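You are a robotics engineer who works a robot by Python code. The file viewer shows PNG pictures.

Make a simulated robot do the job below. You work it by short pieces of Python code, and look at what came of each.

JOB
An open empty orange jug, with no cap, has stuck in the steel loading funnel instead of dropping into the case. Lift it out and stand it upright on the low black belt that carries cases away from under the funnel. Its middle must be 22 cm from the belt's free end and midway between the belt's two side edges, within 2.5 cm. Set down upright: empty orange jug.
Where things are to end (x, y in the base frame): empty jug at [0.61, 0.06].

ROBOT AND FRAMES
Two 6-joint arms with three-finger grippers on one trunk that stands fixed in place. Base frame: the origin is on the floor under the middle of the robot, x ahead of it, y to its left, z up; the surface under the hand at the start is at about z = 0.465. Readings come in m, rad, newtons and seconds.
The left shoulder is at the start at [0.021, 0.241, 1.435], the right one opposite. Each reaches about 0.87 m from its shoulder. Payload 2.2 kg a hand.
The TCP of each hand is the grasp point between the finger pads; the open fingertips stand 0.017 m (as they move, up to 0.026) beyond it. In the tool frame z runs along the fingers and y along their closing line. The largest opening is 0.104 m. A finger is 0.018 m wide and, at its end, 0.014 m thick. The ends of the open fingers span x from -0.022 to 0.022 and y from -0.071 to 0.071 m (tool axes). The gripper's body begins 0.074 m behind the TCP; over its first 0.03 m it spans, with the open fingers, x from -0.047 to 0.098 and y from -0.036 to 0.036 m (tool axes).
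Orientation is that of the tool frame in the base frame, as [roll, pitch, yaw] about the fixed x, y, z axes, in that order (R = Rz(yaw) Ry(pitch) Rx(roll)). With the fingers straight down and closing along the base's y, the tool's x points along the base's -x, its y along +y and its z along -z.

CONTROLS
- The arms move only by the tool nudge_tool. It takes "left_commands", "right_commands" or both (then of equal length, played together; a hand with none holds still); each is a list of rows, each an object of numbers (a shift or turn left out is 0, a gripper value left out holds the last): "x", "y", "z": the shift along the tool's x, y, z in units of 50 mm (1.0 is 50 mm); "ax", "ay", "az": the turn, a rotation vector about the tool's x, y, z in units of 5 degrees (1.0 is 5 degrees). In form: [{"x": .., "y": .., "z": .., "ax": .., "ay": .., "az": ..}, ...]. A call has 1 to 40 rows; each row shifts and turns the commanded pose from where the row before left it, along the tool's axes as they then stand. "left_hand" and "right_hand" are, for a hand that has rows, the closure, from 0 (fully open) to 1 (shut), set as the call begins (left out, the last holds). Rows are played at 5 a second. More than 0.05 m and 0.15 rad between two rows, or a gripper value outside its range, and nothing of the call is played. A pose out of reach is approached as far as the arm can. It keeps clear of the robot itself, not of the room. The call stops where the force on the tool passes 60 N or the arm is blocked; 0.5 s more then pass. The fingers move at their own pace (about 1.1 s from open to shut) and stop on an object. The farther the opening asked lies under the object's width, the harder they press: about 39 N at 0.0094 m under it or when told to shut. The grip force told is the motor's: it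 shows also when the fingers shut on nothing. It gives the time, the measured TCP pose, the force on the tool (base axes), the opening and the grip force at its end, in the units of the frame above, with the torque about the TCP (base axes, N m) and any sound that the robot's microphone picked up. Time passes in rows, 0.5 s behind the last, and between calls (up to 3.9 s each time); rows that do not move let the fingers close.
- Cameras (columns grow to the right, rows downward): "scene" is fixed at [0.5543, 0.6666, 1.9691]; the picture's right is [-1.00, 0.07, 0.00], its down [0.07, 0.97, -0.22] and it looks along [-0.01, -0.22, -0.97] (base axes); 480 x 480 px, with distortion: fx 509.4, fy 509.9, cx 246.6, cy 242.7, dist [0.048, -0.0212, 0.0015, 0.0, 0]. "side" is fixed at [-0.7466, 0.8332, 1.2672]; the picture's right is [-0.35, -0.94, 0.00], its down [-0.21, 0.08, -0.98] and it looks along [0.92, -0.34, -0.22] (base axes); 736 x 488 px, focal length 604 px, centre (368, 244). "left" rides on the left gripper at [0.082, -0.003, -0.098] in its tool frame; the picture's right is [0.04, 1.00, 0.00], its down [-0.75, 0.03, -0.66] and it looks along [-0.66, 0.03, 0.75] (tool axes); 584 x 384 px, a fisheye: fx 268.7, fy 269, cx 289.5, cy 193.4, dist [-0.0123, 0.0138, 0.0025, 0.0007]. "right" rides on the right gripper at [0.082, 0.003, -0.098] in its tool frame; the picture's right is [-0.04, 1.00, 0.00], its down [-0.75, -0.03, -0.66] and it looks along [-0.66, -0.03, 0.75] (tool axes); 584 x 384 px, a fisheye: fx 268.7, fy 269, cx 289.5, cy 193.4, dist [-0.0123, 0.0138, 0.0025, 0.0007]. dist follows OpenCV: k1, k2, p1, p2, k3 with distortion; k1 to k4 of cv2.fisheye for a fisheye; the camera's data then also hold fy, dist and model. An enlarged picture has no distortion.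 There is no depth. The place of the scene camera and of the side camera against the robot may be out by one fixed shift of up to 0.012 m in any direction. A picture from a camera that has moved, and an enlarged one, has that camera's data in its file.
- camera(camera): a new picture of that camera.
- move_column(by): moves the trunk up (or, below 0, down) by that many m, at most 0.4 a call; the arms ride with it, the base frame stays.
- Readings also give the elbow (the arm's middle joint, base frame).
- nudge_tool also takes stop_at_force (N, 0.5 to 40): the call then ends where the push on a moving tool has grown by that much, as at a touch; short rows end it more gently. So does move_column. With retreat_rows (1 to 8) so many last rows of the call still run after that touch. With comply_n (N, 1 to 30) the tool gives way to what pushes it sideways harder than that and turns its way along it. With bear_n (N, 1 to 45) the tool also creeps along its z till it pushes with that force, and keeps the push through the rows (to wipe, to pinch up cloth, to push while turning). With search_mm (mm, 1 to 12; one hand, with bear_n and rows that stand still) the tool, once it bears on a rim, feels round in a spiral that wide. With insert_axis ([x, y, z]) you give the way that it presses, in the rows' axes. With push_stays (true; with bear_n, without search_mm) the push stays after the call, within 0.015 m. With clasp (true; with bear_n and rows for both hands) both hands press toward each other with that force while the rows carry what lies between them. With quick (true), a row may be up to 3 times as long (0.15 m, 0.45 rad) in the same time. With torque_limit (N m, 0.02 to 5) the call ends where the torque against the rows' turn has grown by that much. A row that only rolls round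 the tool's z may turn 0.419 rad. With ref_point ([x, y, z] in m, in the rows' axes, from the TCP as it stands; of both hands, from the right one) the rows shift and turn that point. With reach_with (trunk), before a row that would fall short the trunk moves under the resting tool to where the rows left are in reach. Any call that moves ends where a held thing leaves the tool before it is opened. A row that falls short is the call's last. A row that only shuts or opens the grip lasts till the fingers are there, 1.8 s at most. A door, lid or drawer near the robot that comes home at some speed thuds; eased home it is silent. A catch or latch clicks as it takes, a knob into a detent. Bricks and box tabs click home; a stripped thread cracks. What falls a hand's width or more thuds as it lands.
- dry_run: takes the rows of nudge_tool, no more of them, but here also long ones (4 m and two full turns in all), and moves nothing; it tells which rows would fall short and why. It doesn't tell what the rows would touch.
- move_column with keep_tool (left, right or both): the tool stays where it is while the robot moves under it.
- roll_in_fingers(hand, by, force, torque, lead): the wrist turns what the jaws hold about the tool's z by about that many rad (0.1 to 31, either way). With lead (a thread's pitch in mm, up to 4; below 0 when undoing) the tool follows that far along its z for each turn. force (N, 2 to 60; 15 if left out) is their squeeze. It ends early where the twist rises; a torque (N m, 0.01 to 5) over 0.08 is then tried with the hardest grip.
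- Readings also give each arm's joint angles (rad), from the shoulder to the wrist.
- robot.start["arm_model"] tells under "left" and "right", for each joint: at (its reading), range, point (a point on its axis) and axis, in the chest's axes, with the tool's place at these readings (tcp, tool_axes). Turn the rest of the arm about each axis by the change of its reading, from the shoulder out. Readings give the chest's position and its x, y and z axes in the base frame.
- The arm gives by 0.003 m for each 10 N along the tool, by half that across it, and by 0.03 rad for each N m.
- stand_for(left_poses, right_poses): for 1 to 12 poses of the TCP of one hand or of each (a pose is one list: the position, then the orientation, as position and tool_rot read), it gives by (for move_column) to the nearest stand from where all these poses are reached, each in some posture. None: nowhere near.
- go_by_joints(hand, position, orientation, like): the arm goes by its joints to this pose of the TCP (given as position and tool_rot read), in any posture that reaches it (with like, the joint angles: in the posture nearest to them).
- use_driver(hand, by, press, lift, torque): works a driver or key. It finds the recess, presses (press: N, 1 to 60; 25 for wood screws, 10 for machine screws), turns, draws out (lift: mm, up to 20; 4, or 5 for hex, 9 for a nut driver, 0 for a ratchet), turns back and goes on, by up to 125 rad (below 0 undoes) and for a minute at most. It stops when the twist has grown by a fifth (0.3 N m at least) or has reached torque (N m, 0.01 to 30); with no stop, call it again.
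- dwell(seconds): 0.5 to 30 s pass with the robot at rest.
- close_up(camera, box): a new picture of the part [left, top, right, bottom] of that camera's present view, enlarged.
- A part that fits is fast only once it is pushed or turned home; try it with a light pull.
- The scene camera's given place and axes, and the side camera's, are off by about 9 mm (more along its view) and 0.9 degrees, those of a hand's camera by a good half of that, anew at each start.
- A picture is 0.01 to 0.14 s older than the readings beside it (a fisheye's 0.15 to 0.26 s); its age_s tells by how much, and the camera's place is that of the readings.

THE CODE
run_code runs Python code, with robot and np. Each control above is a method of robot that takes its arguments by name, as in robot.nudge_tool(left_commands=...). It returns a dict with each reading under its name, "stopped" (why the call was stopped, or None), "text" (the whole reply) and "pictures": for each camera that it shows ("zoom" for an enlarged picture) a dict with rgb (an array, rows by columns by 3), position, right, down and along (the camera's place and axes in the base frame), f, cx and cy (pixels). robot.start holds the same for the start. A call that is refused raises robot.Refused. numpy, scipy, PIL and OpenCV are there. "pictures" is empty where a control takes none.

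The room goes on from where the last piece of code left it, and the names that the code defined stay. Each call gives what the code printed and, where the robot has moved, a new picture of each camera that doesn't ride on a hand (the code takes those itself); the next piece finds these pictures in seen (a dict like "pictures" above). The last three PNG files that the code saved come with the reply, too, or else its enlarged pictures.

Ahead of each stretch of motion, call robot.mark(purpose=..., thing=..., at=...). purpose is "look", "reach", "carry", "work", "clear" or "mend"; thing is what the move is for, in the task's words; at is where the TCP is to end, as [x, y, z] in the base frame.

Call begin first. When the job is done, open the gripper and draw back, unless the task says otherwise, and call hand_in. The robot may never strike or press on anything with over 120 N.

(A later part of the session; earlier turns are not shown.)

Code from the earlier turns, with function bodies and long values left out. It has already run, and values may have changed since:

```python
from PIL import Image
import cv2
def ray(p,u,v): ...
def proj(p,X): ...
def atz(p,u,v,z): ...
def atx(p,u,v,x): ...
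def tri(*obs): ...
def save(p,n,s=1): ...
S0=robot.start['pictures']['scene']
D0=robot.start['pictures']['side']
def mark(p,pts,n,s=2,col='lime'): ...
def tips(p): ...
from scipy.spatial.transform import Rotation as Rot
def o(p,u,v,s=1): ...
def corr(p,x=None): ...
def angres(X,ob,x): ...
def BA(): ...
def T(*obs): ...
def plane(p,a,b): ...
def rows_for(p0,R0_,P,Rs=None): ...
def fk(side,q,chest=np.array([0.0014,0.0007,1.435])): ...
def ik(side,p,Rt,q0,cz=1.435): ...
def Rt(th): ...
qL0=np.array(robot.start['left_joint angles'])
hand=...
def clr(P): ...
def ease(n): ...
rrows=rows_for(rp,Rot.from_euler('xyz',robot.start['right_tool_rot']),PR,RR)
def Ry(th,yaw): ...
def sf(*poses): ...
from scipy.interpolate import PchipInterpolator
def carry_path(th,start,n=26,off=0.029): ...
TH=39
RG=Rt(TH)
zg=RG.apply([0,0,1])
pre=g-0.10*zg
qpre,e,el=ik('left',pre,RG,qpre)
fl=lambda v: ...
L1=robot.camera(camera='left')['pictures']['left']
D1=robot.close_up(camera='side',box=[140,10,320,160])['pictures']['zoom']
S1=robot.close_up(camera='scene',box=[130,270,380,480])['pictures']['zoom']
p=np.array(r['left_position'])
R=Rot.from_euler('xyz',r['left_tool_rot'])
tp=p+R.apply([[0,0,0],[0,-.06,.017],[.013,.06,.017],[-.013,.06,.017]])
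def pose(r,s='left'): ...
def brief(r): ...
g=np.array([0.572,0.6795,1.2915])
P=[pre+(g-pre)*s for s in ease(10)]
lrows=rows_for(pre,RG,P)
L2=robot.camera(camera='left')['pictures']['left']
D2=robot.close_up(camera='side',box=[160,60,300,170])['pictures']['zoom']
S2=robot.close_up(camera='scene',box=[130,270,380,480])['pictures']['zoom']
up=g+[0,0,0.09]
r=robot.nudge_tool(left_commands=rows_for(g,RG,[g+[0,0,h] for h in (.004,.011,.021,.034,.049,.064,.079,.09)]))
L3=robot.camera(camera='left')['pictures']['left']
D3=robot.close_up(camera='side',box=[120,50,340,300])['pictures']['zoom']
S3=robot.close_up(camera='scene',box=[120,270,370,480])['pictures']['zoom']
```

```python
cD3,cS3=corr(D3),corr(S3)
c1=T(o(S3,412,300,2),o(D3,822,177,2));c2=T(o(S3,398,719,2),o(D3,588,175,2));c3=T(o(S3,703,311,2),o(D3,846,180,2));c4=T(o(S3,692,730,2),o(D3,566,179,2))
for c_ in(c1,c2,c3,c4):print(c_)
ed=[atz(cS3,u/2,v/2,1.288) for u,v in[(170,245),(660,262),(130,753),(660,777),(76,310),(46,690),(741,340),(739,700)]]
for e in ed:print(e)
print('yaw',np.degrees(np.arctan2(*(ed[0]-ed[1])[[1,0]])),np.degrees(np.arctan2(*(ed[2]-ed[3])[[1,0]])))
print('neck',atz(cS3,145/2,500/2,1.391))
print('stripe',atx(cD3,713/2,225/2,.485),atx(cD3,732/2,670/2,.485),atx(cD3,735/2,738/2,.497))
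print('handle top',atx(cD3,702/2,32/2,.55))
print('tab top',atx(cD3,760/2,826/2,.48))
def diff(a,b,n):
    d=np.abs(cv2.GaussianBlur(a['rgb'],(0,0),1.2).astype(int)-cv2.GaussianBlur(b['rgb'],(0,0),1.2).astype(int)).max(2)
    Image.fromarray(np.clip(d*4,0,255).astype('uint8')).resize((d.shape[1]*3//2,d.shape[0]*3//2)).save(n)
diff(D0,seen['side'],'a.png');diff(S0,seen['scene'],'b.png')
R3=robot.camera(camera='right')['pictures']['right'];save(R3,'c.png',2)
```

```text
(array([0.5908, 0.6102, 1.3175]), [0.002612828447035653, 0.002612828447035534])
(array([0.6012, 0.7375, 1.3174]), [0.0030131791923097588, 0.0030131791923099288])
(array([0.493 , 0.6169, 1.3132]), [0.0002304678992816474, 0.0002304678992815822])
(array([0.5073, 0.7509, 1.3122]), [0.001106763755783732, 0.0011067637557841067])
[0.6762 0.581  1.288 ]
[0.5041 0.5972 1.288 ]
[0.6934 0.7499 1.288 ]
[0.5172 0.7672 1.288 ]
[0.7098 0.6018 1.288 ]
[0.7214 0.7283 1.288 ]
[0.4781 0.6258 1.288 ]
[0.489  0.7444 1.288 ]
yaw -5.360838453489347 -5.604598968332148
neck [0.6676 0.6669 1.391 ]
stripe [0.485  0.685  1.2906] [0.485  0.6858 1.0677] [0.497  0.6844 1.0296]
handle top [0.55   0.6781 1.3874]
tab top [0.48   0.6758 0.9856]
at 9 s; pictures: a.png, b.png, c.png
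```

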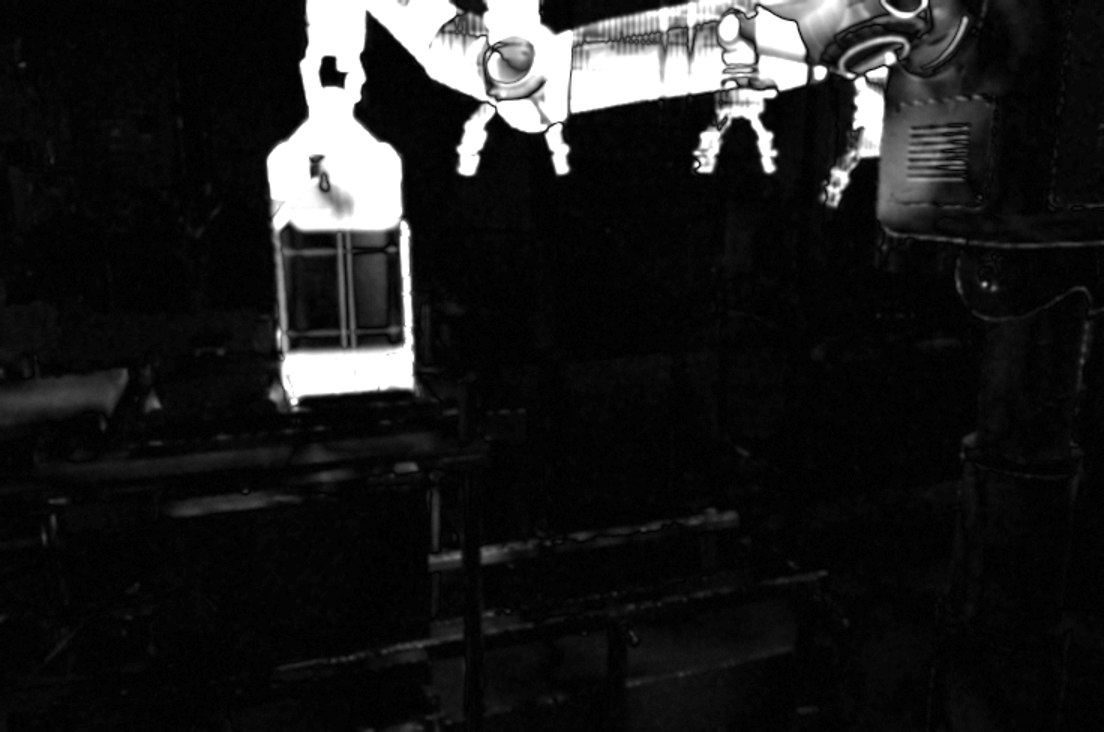

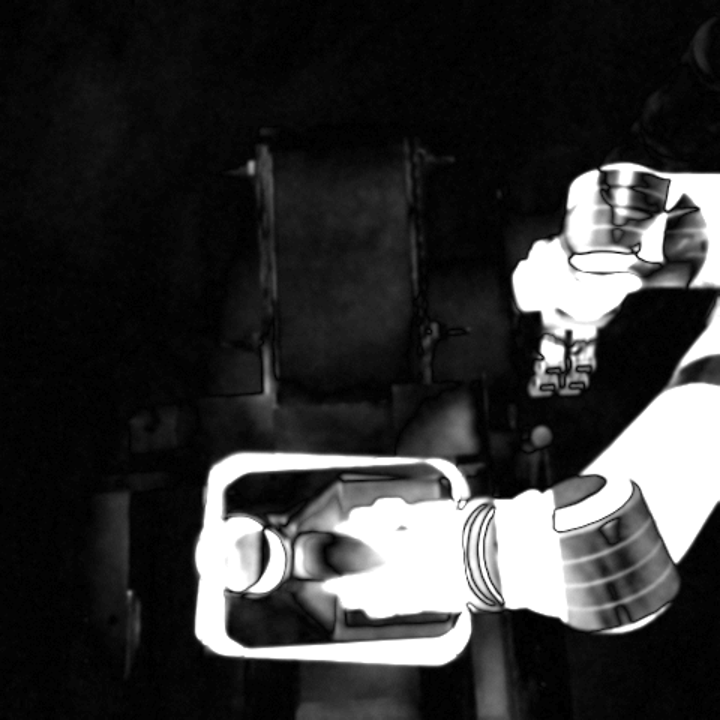

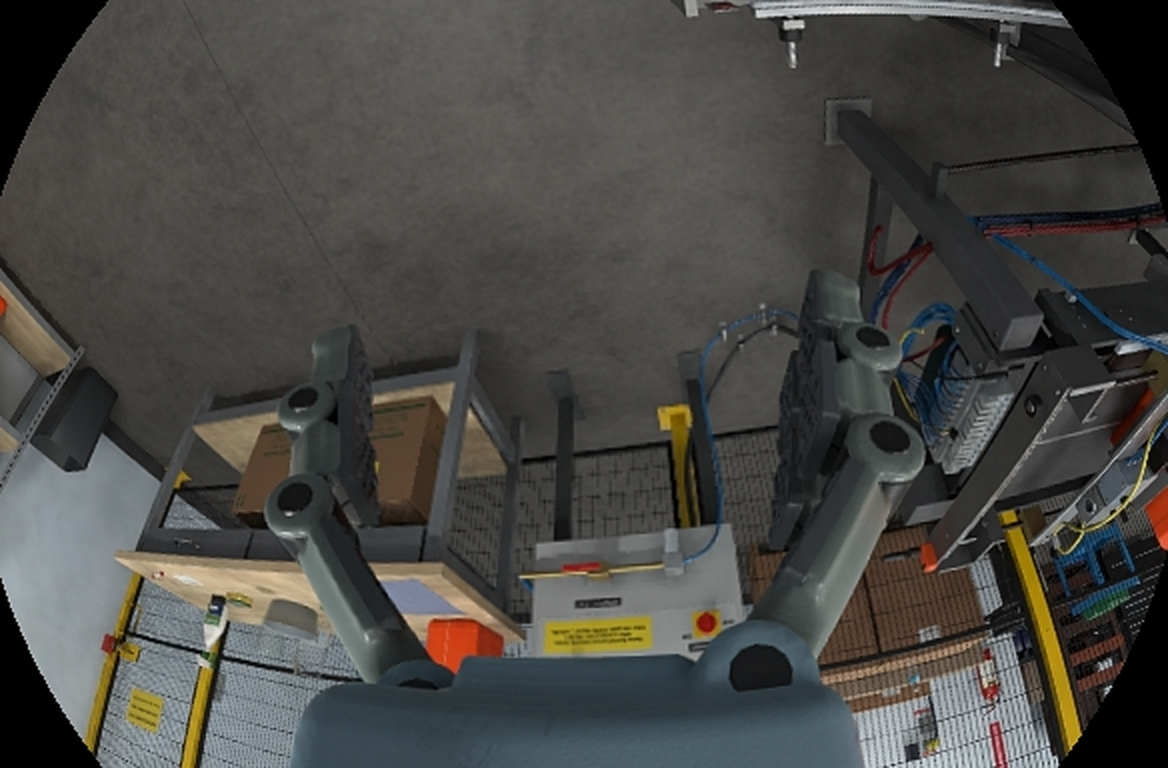

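```python
offv=np.array([0.0275,-0.002,0]);YF=-84.5
W=np.array([list(up+offv)+[0],[0.602,0.62,1.388,-3],[0.61,0.50,1.388,-19],[0.622,0.38,1.365,-40],[0.622,0.26,1.31,-60],[0.614,0.15,1.235,-76],[0.607,0.081,1.155,-83],[0.606,0.061,1.08,YF]])
d=np.r_[0,np.cumsum(np.linalg.norm(np.diff(W[:,:3],axis=0),axis=1))];f=PchipInterpolator(d/d[-1],W)
t=np.linspace(0,1,29)[1:];ss=0.25*t+0.75*(3*t**2-2*t**3)
P=[f(s)[:3]-Rot.from_euler('z',np.radians(f(s)[3])).apply(offv) for s in ss];Rs=[Ry(TH,f(s)[3]) for s in ss]
rows=rows_for(up,RG,P,Rs)
print(max(np.linalg.norm([w['x'],w['y'],w['z']]) for w in rows),max(np.linalg.norm([w['ax'],w['ay'],w['az']]) for w in rows),P[-1])
dr=robot.dry_run(left_commands=rows)['text'];print(dr)
if 'every row is in reach' in dr:
    robot.mark(purpose='carry',thing='empty orange jug',at=[float(P[-1][0]),float(P[-1][1]),0.818])
    r=robot.nudge_tool(left_commands=rows);brief(r)
    L4=robot.camera(camera='left')['pictures']['left']
    D4=robot.close_up(camera='side',box=[350,150,600,420])['pictures']['zoom'];D4['cam']=1
    S4=robot.close_up(camera='scene',box=[130,0,350,220])['pictures']['zoom'];S4['cam']=0
    save(L4,'a.png',2);save(D4,'b.png',2);save(S4,'c.png',2)
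```

```text
0.7213208864647325 1.2478939432091358 [0.6054 0.0886 1.08  ]
every row is in reach
{'stopped': None, 'clock': 15.1, 'left_position': [0.6044, 0.0892, 1.0803], 'left_tool_rot': [3.139, 0.68, 1.669], 'left_force': [0.2, 0.4, -4.7], 'left_ft_torque': [0.1, -0.02, -0.01], 'left_opening': 0.0238, 'left_grasp_force': 38.9, 'left_joint angles': [0.747, -0.038, 0.0, 1.059, 0.651, -1.677, -1.335], 'right_position': [0.6972, -0.3119, 1.2338], 'chest position': [0.0022, -0.0002, 1.4345]}
["left joints allow a turn about the tool's z of: [1.571, -4.189]", 'trunk travel left (down, up): [-0.627, 0.115]']
at 15 s; pictures: scene, side, a.png, b.png, c.png
```

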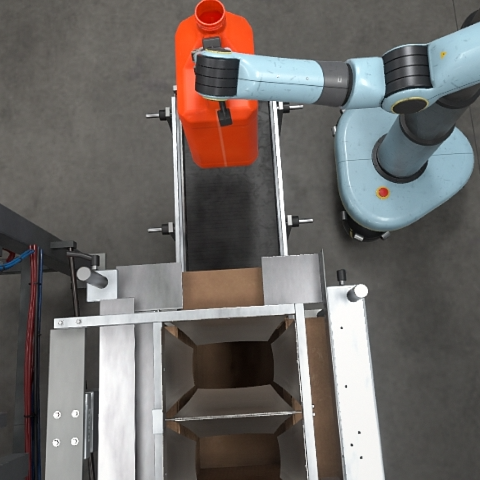

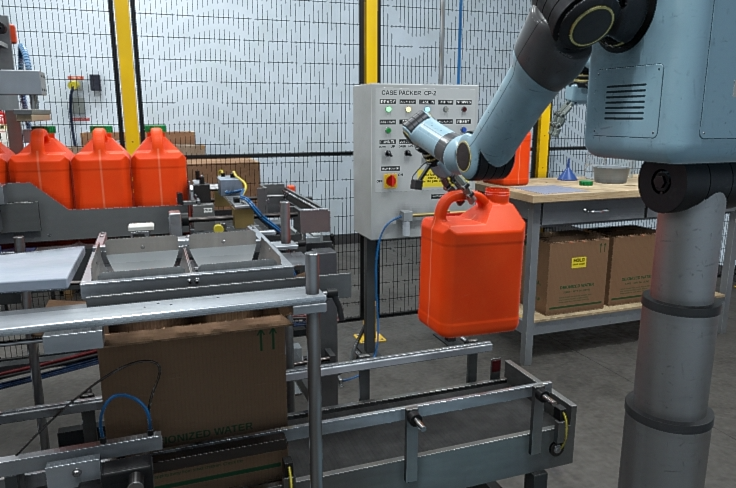

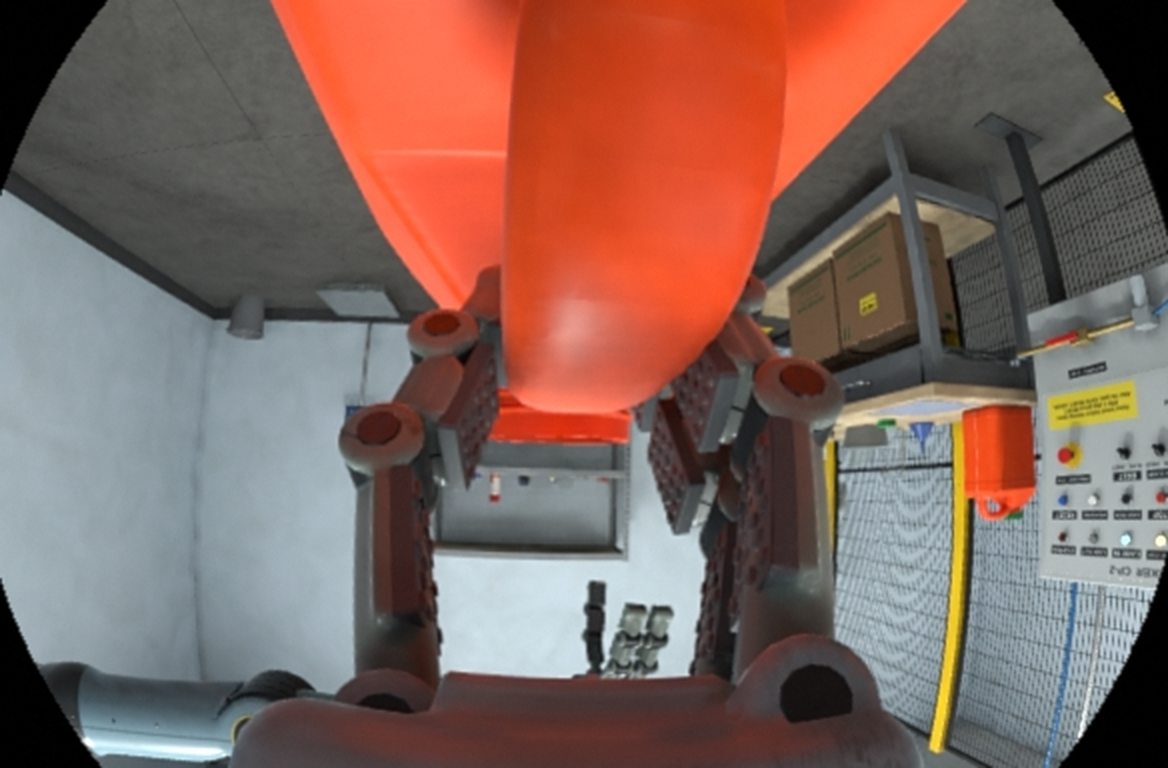

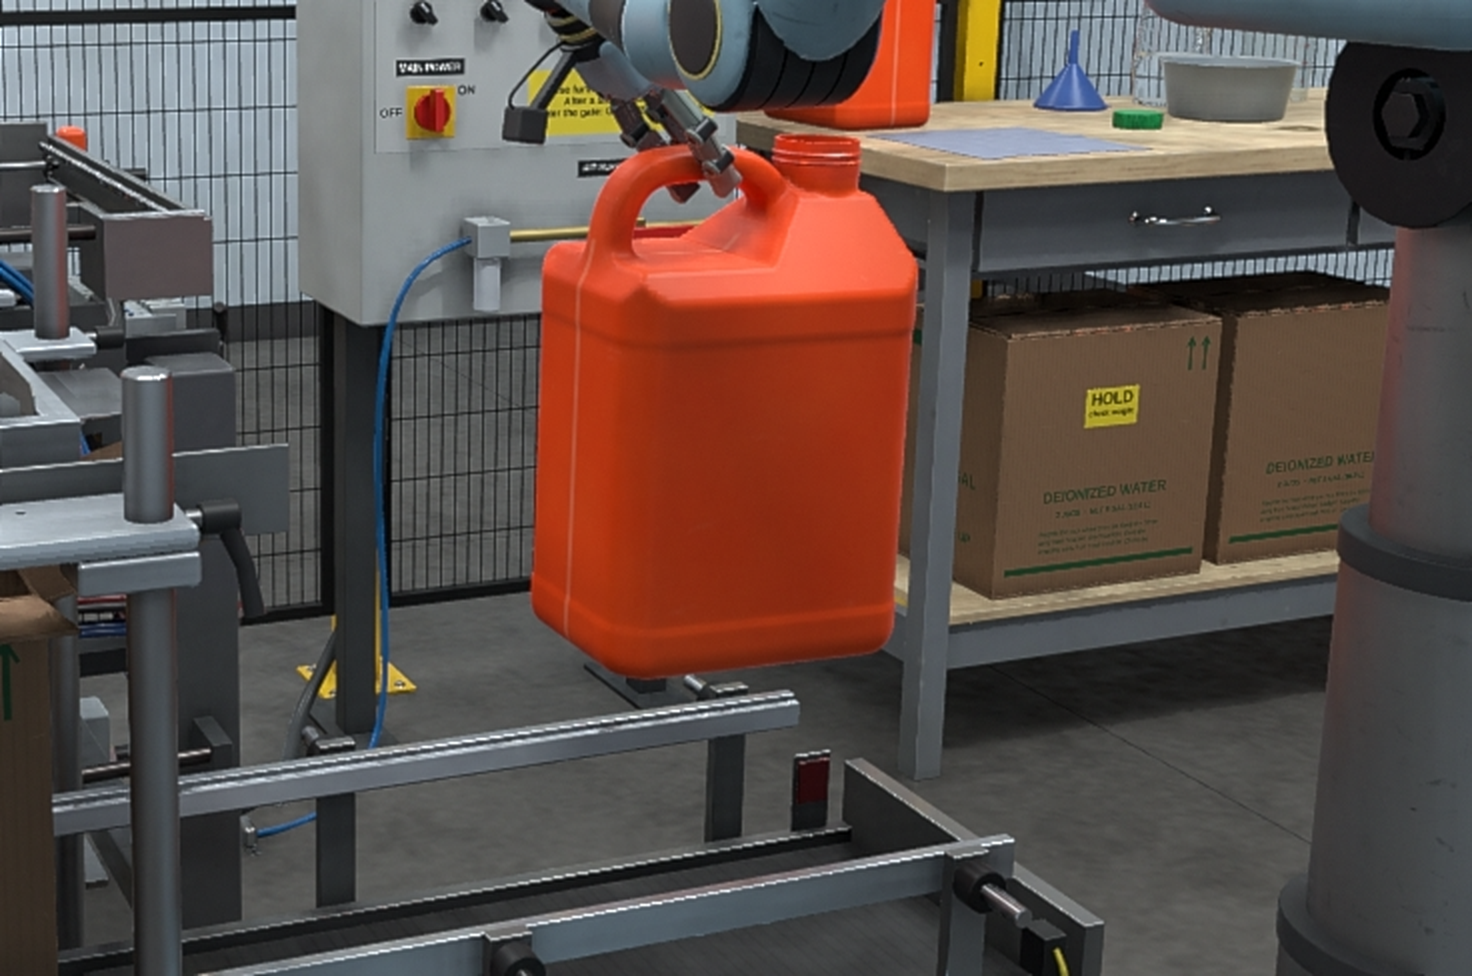

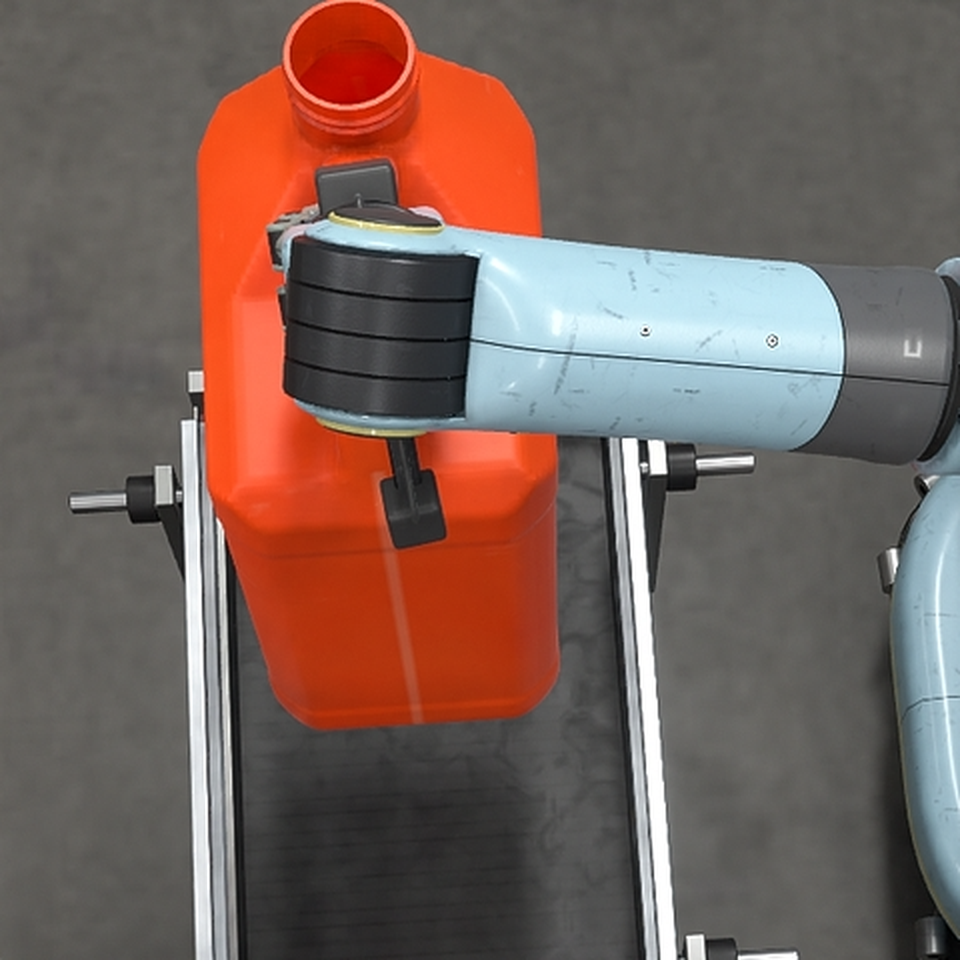

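```python
cD4,cS4=corr(D4),corr(S4)
print('neck',T(o(S4,349,54,2),o(D4,817,139,2)))
o1,n1=plane(cD4,(580/2,290/2),(567/2,620/2))
for uv in [(383,510),(402,620),(416,710)]:
    oo,d=ray(cS4,uv[0]/2,uv[1]/2);print('stripe',oo+d*((o1-oo)@n1)/(d@n1))
print('bottom',atx(cD4,665/2,677/2,.53),atx(cD4,860/2,655/2,.53))
```

```text
neck (array([ 0.6063, -0.0087,  1.0934]), [0.0002342307122078906, 0.00023423071220784325])
stripe [0.6049 0.1754 1.0112]
stripe [0.6036 0.1779 0.8898]
stripe [0.6032 0.1799 0.7672]
bottom [0.53   0.14   0.7358] [ 0.53   -0.0163  0.7323]
at 15 s; pictures: none, as the robot has not moved
```

```python
RF=Ry(TH,YF)
robot.mark(purpose='carry',thing='empty orange jug',at=[0.606,0.089,0.818])
r=robot.move_column(by=-0.24);brief(r)
p,R=pose(r)
if r['stopped'] is None and abs(p[2]-0.84)<0.012 and r['left_force'][2]<-2:
    n=8;dz=0.808-p[2]
    r=robot.nudge_tool(left_commands=rows_for(p,RF,[p+np.array([0.001,0,dz])*(i+1)/n for i in range(n)]),stop_at_force=3.5);brief(r)
L5=robot.camera(camera='left')['pictures']['left']
D5=robot.close_up(camera='side',box=[350,260,600,488])['pictures']['zoom'];D5['cam']=1
S5=robot.close_up(camera='scene',box=[130,30,350,250])['pictures']['zoom'];S5['cam']=0
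save(L5,'a.png',2);save(D5,'b.png',2);save(S5,'c.png',2)
```

```text
{'stopped': None, 'clock': 18.8, 'left_position': [0.6059, 0.088, 0.8411], 'left_tool_rot': [3.137, 0.68, 1.667], 'left_force': [-0.9, -0.4, -3.4], 'left_ft_torque': [0.08, -0.01, 0.0], 'left_opening': 0.0238, 'left_grasp_force': 39.1, 'left_joint angles': [0.754, -0.042, 0.0, 1.159, 0.649, -1.714, -1.307], 'right_position': [0.6978, -0.3114, 0.9962], 'chest position': [0.0172, 0.0007, 1.1948]}
['trunk travel left (down, up): [-0.387, 0.355]']
{'stopped': "stopped in row 7 (left hand): the force on the tool changed by as much as was asked; the commanded pose now lies on the row's line, as far along as the tool got", 'clock': 20.7, 'left_position': [0.6046, 0.086, 0.8224], 'left_tool_rot': [3.14, 0.679, 1.669], 'left_force': [-0.9, 0.3, -3.3], 'left_ft_torque': [0.06, 0.03, -0.01], 'left_opening': 0.0238, 'left_grasp_force': 38.9, 'left_joint angles': [0.742, -0.04, 0.0, 1.117, 0.646, -1.674, -1.339], 'right_position': [0.6969, -0.3118, 0.9952], 'chest position': [0.0172, 0.0006, 1.1947]}
["left joints allow a turn about the tool's z of: [1.571, -4.363]", 'trunk travel left (down, up): [-0.387, 0.355]', "stopped in row 7 (left hand): the force on the tool changed by as much as was asked; the commanded pose now lies on the row's line, as far along as the tool got"]
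at 21 s; pictures: scene, side, a.png, b.png, c.png
```

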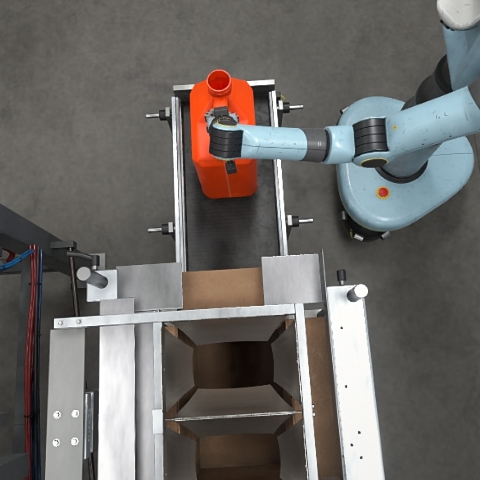

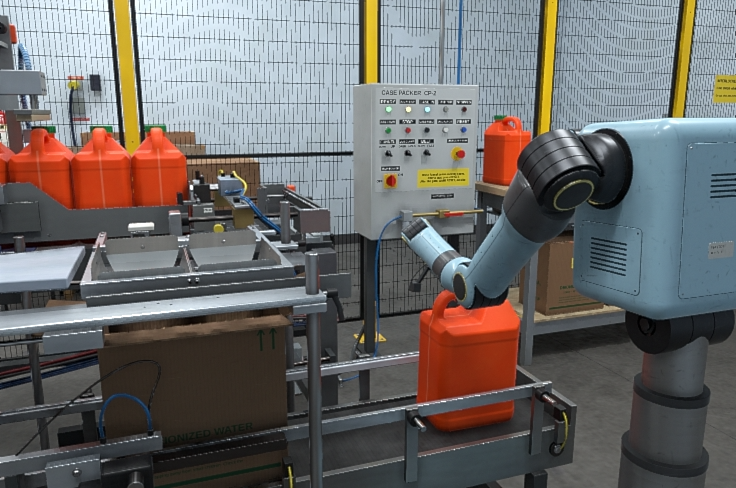

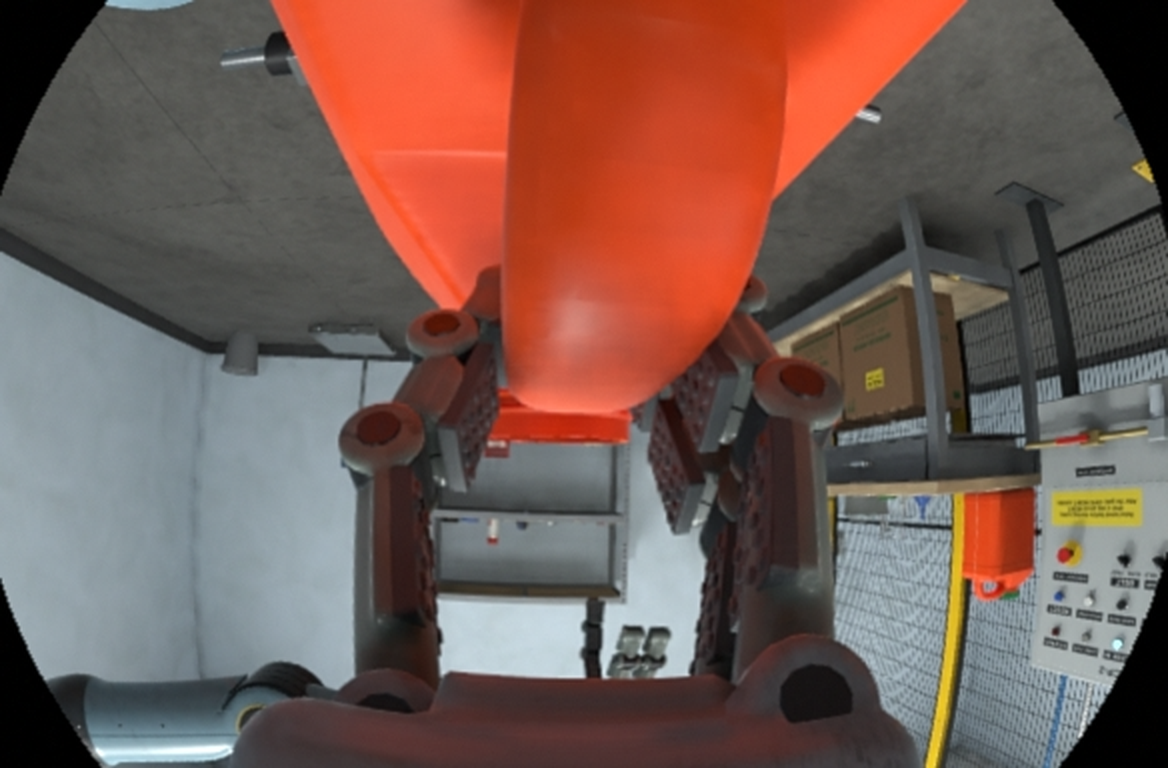

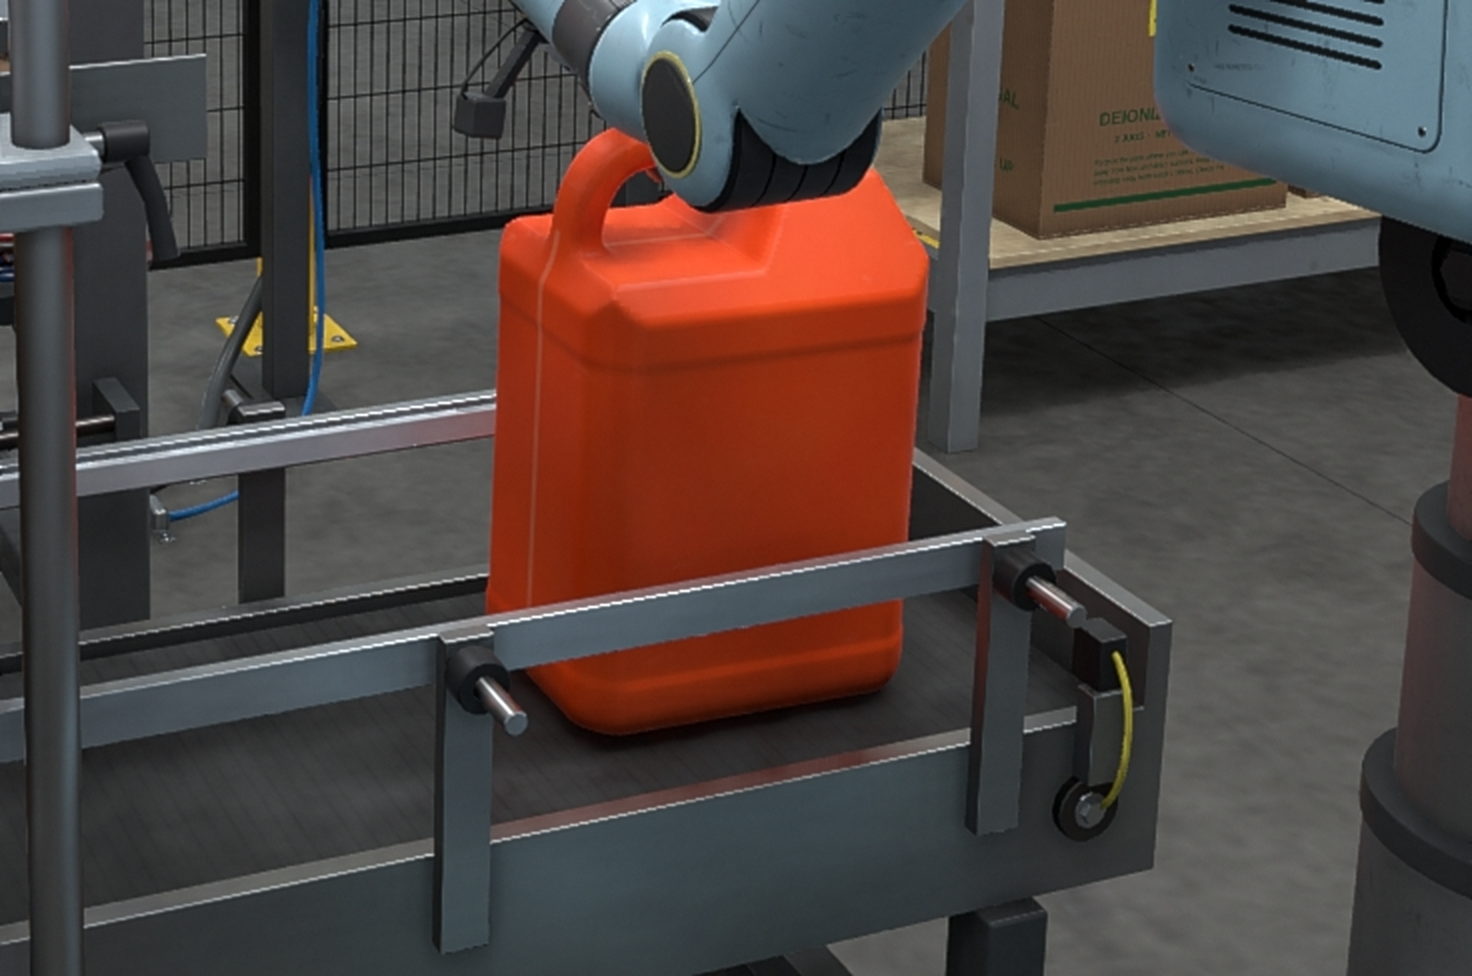

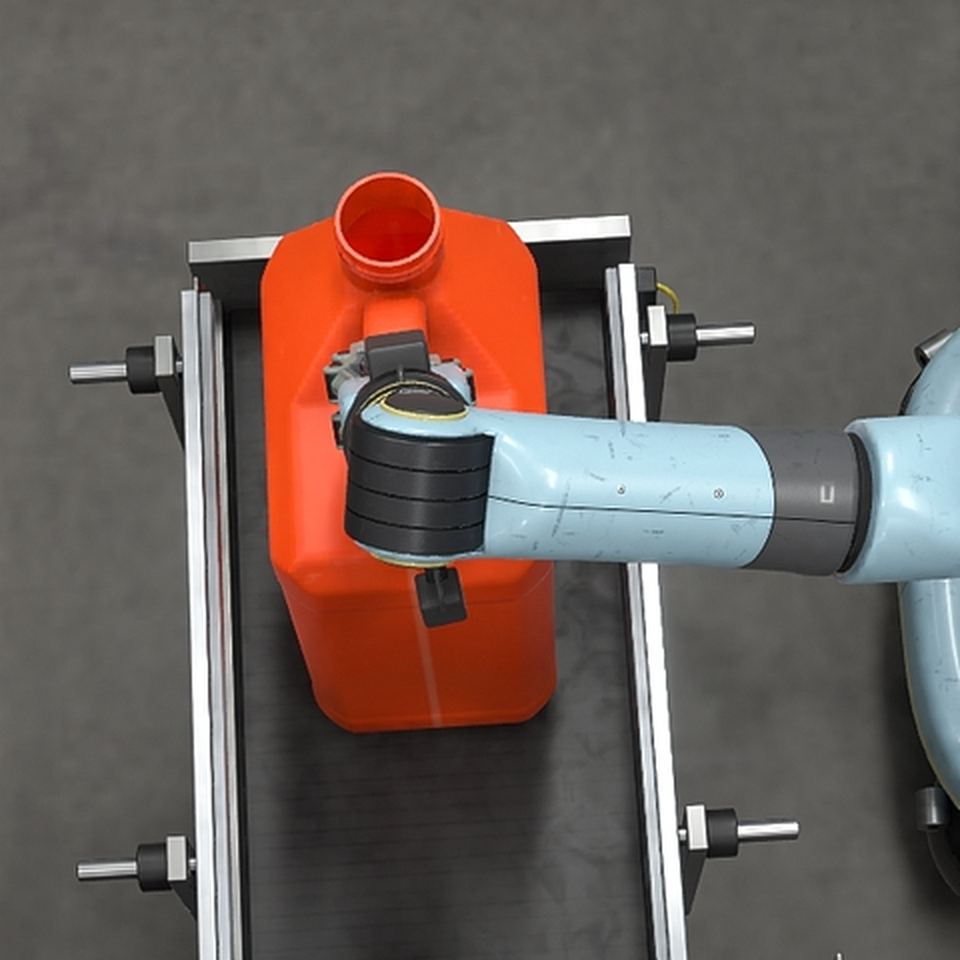

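```python
p,R=pose(r)
p1=p+[0,0,-0.003];zf=RF.apply([0,0,1])
back=[p1+(-0.09*zf+np.array([-0.01,0,0.06*s]))*s for s in ease(7)]
print(robot.dry_run(left_commands=rows_for(p,RF,[p1]+back))['text'],back[-1])
r=robot.nudge_tool(left_commands=rows_for(p,RF,[p1]));brief(r)
if r['stopped'] is None and r['left_force'][2]>-1.5:
    robot.mark(purpose='clear',thing='empty orange jug',at=fl(back[-1]))
    r=robot.nudge_tool(left_commands=[{'x':0}]*4+rows_for(p1,RF,back),left_hand=0.0);brief(r)
L6=robot.camera(camera='left')['pictures']['left']
D6=robot.close_up(camera='side',box=[350,260,600,488])['pictures']['zoom'];D6['cam']=1
S6=robot.close_up(camera='scene',box=[130,30,350,250])['pictures']['zoom'];S6['cam']=0
save(L6,'a.png',2);save(D6,'b.png',2);save(S6,'c.png',2)
```

```text
every row is in reach [0.5892 0.1424 0.9493]
{'stopped': None, 'clock': 21.3, 'left_position': [0.6057, 0.0883, 0.8219], 'left_tool_rot': [3.136, 0.684, 1.664], 'left_force': [-1.1, 1.4, 2.7], 'left_ft_torque': [-0.14, -0.01, -0.05], 'left_opening': 0.0238, 'left_grasp_force': 38.6, 'left_joint angles': [0.74, -0.037, 0.0, 1.115, 0.653, -1.669, -1.344], 'right_position': [0.6966, -0.3115, 0.9955], 'chest position': [0.0172, 0.0001, 1.1948]}
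["left joints allow a turn about the tool's z of: [1.571, -4.363]", 'trunk travel left (down, up): [-0.387, 0.355]']
{'stopped': None, 'clock': 25.8, 'left_position': [0.5901, 0.1451, 0.949], 'left_tool_rot': [3.14, 0.684, 1.667], 'left_force': [0.1, 0.1, -0.1], 'left_ft_torque': [0.0, 0.0, -0.01], 'left_opening': 0.104, 'left_grasp_force': 0.0, 'left_joint angles': [0.82, 0.087, 0.0, 1.389, 0.826, -1.962, -1.129], 'right_position': [0.6969, -0.3118, 0.9951], 'chest position': [0.0177, -0.0001, 1.1947]}
["left joints allow a turn about the tool's z of: [1.745, -4.014]", 'trunk travel left (down, up): [-0.387, 0.355]']
at 26 s; pictures: scene, side, a.png, b.png, c.png
```

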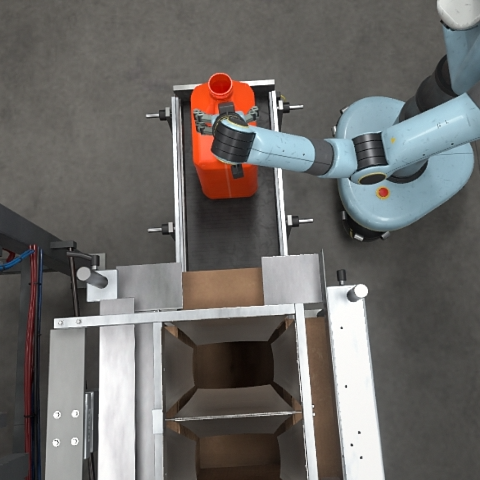

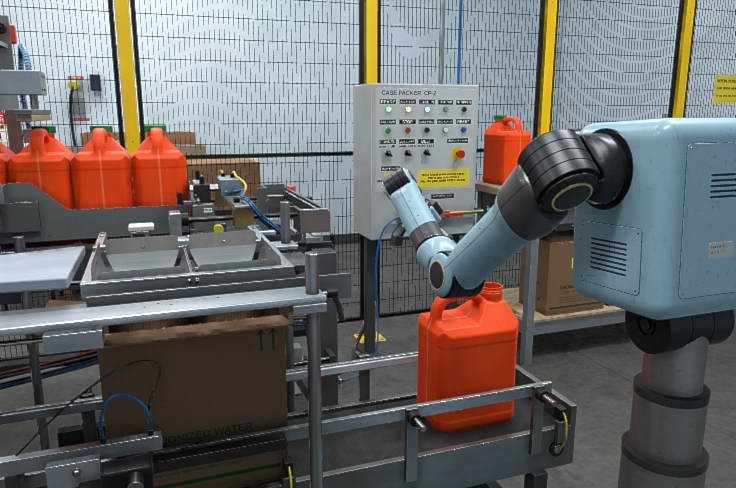

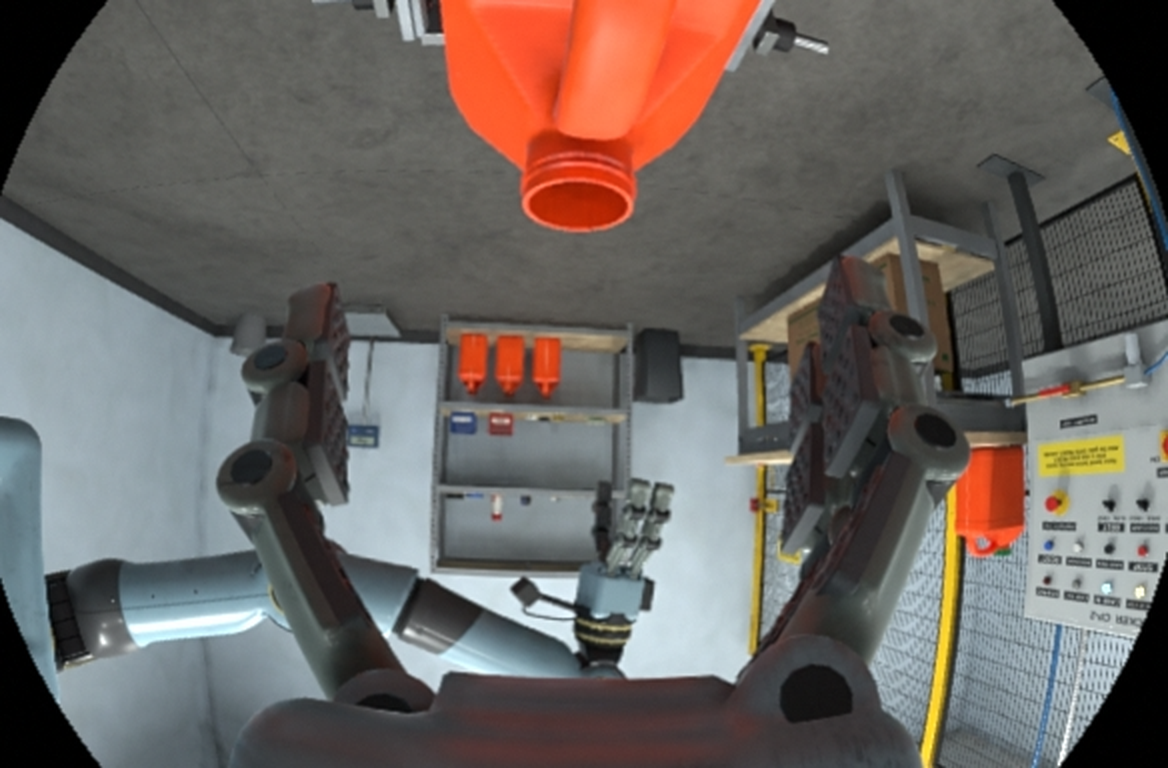

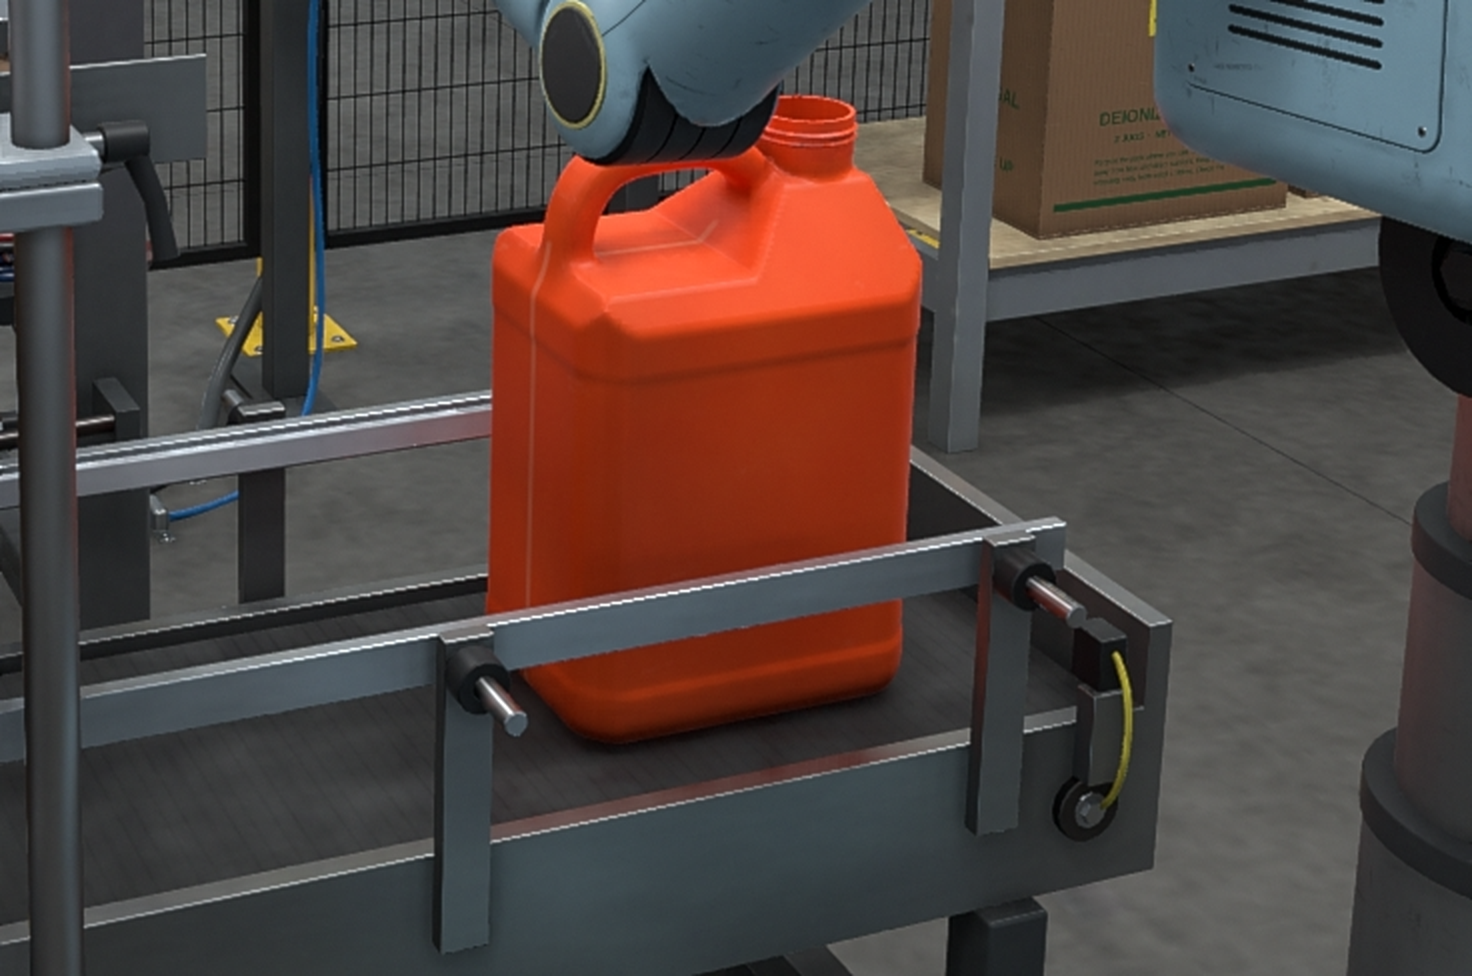

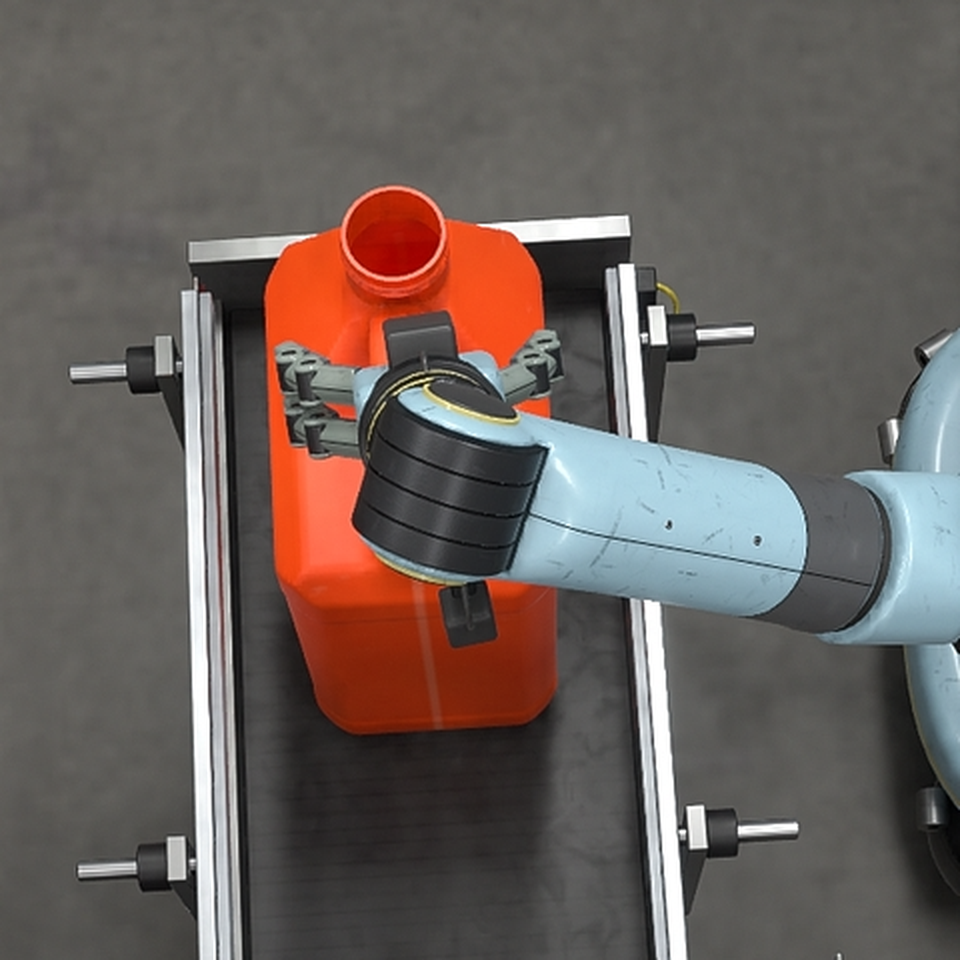

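```python
cD6,cS6=corr(D6),corr(S6)
nk=T(o(S6,393,233,2),o(D6,809,108,2));print('neck',nk,'middle y',nk[0][1]+0.0665)
o1,n1=plane(cD6,(534/2,310/2),(529/2,590/2))
for uv in [(424,610),(437,710)]:
    oo,d=ray(cS6,uv[0]/2,uv[1]/2);s=oo+d*((o1-oo)@n1)/(d@n1);print('stripe',s,'middle y',s[1]-0.116)
print('belt end corners',atz(cS6,232/2,310/2,.468),atz(cS6,603/2,289/2,.468))
print('belt edges',atz(cS6,243/2,760/2,.468),atz(cS6,626/2,740/2,.468))
```

```text
neck (array([ 0.6033, -0.0033,  0.8364]), [0.0010671673593816882, 0.0010671673593819293]) middle y 0.0632369126093673
stripe [0.6011 0.1816 0.7233] middle y 0.0655973173247028
stripe [0.6025 0.1795 0.5264] middle y 0.06346266195399063
belt end corners [ 0.7407 -0.1604  0.468 ] [ 0.4646 -0.1593  0.468 ]
belt edges [0.7435 0.1886 0.468 ] [0.4717 0.1908 0.468 ]
at 26 s; pictures: none, as the robot has not moved
```

Request:
hand_in()

```text
Handed in.
```

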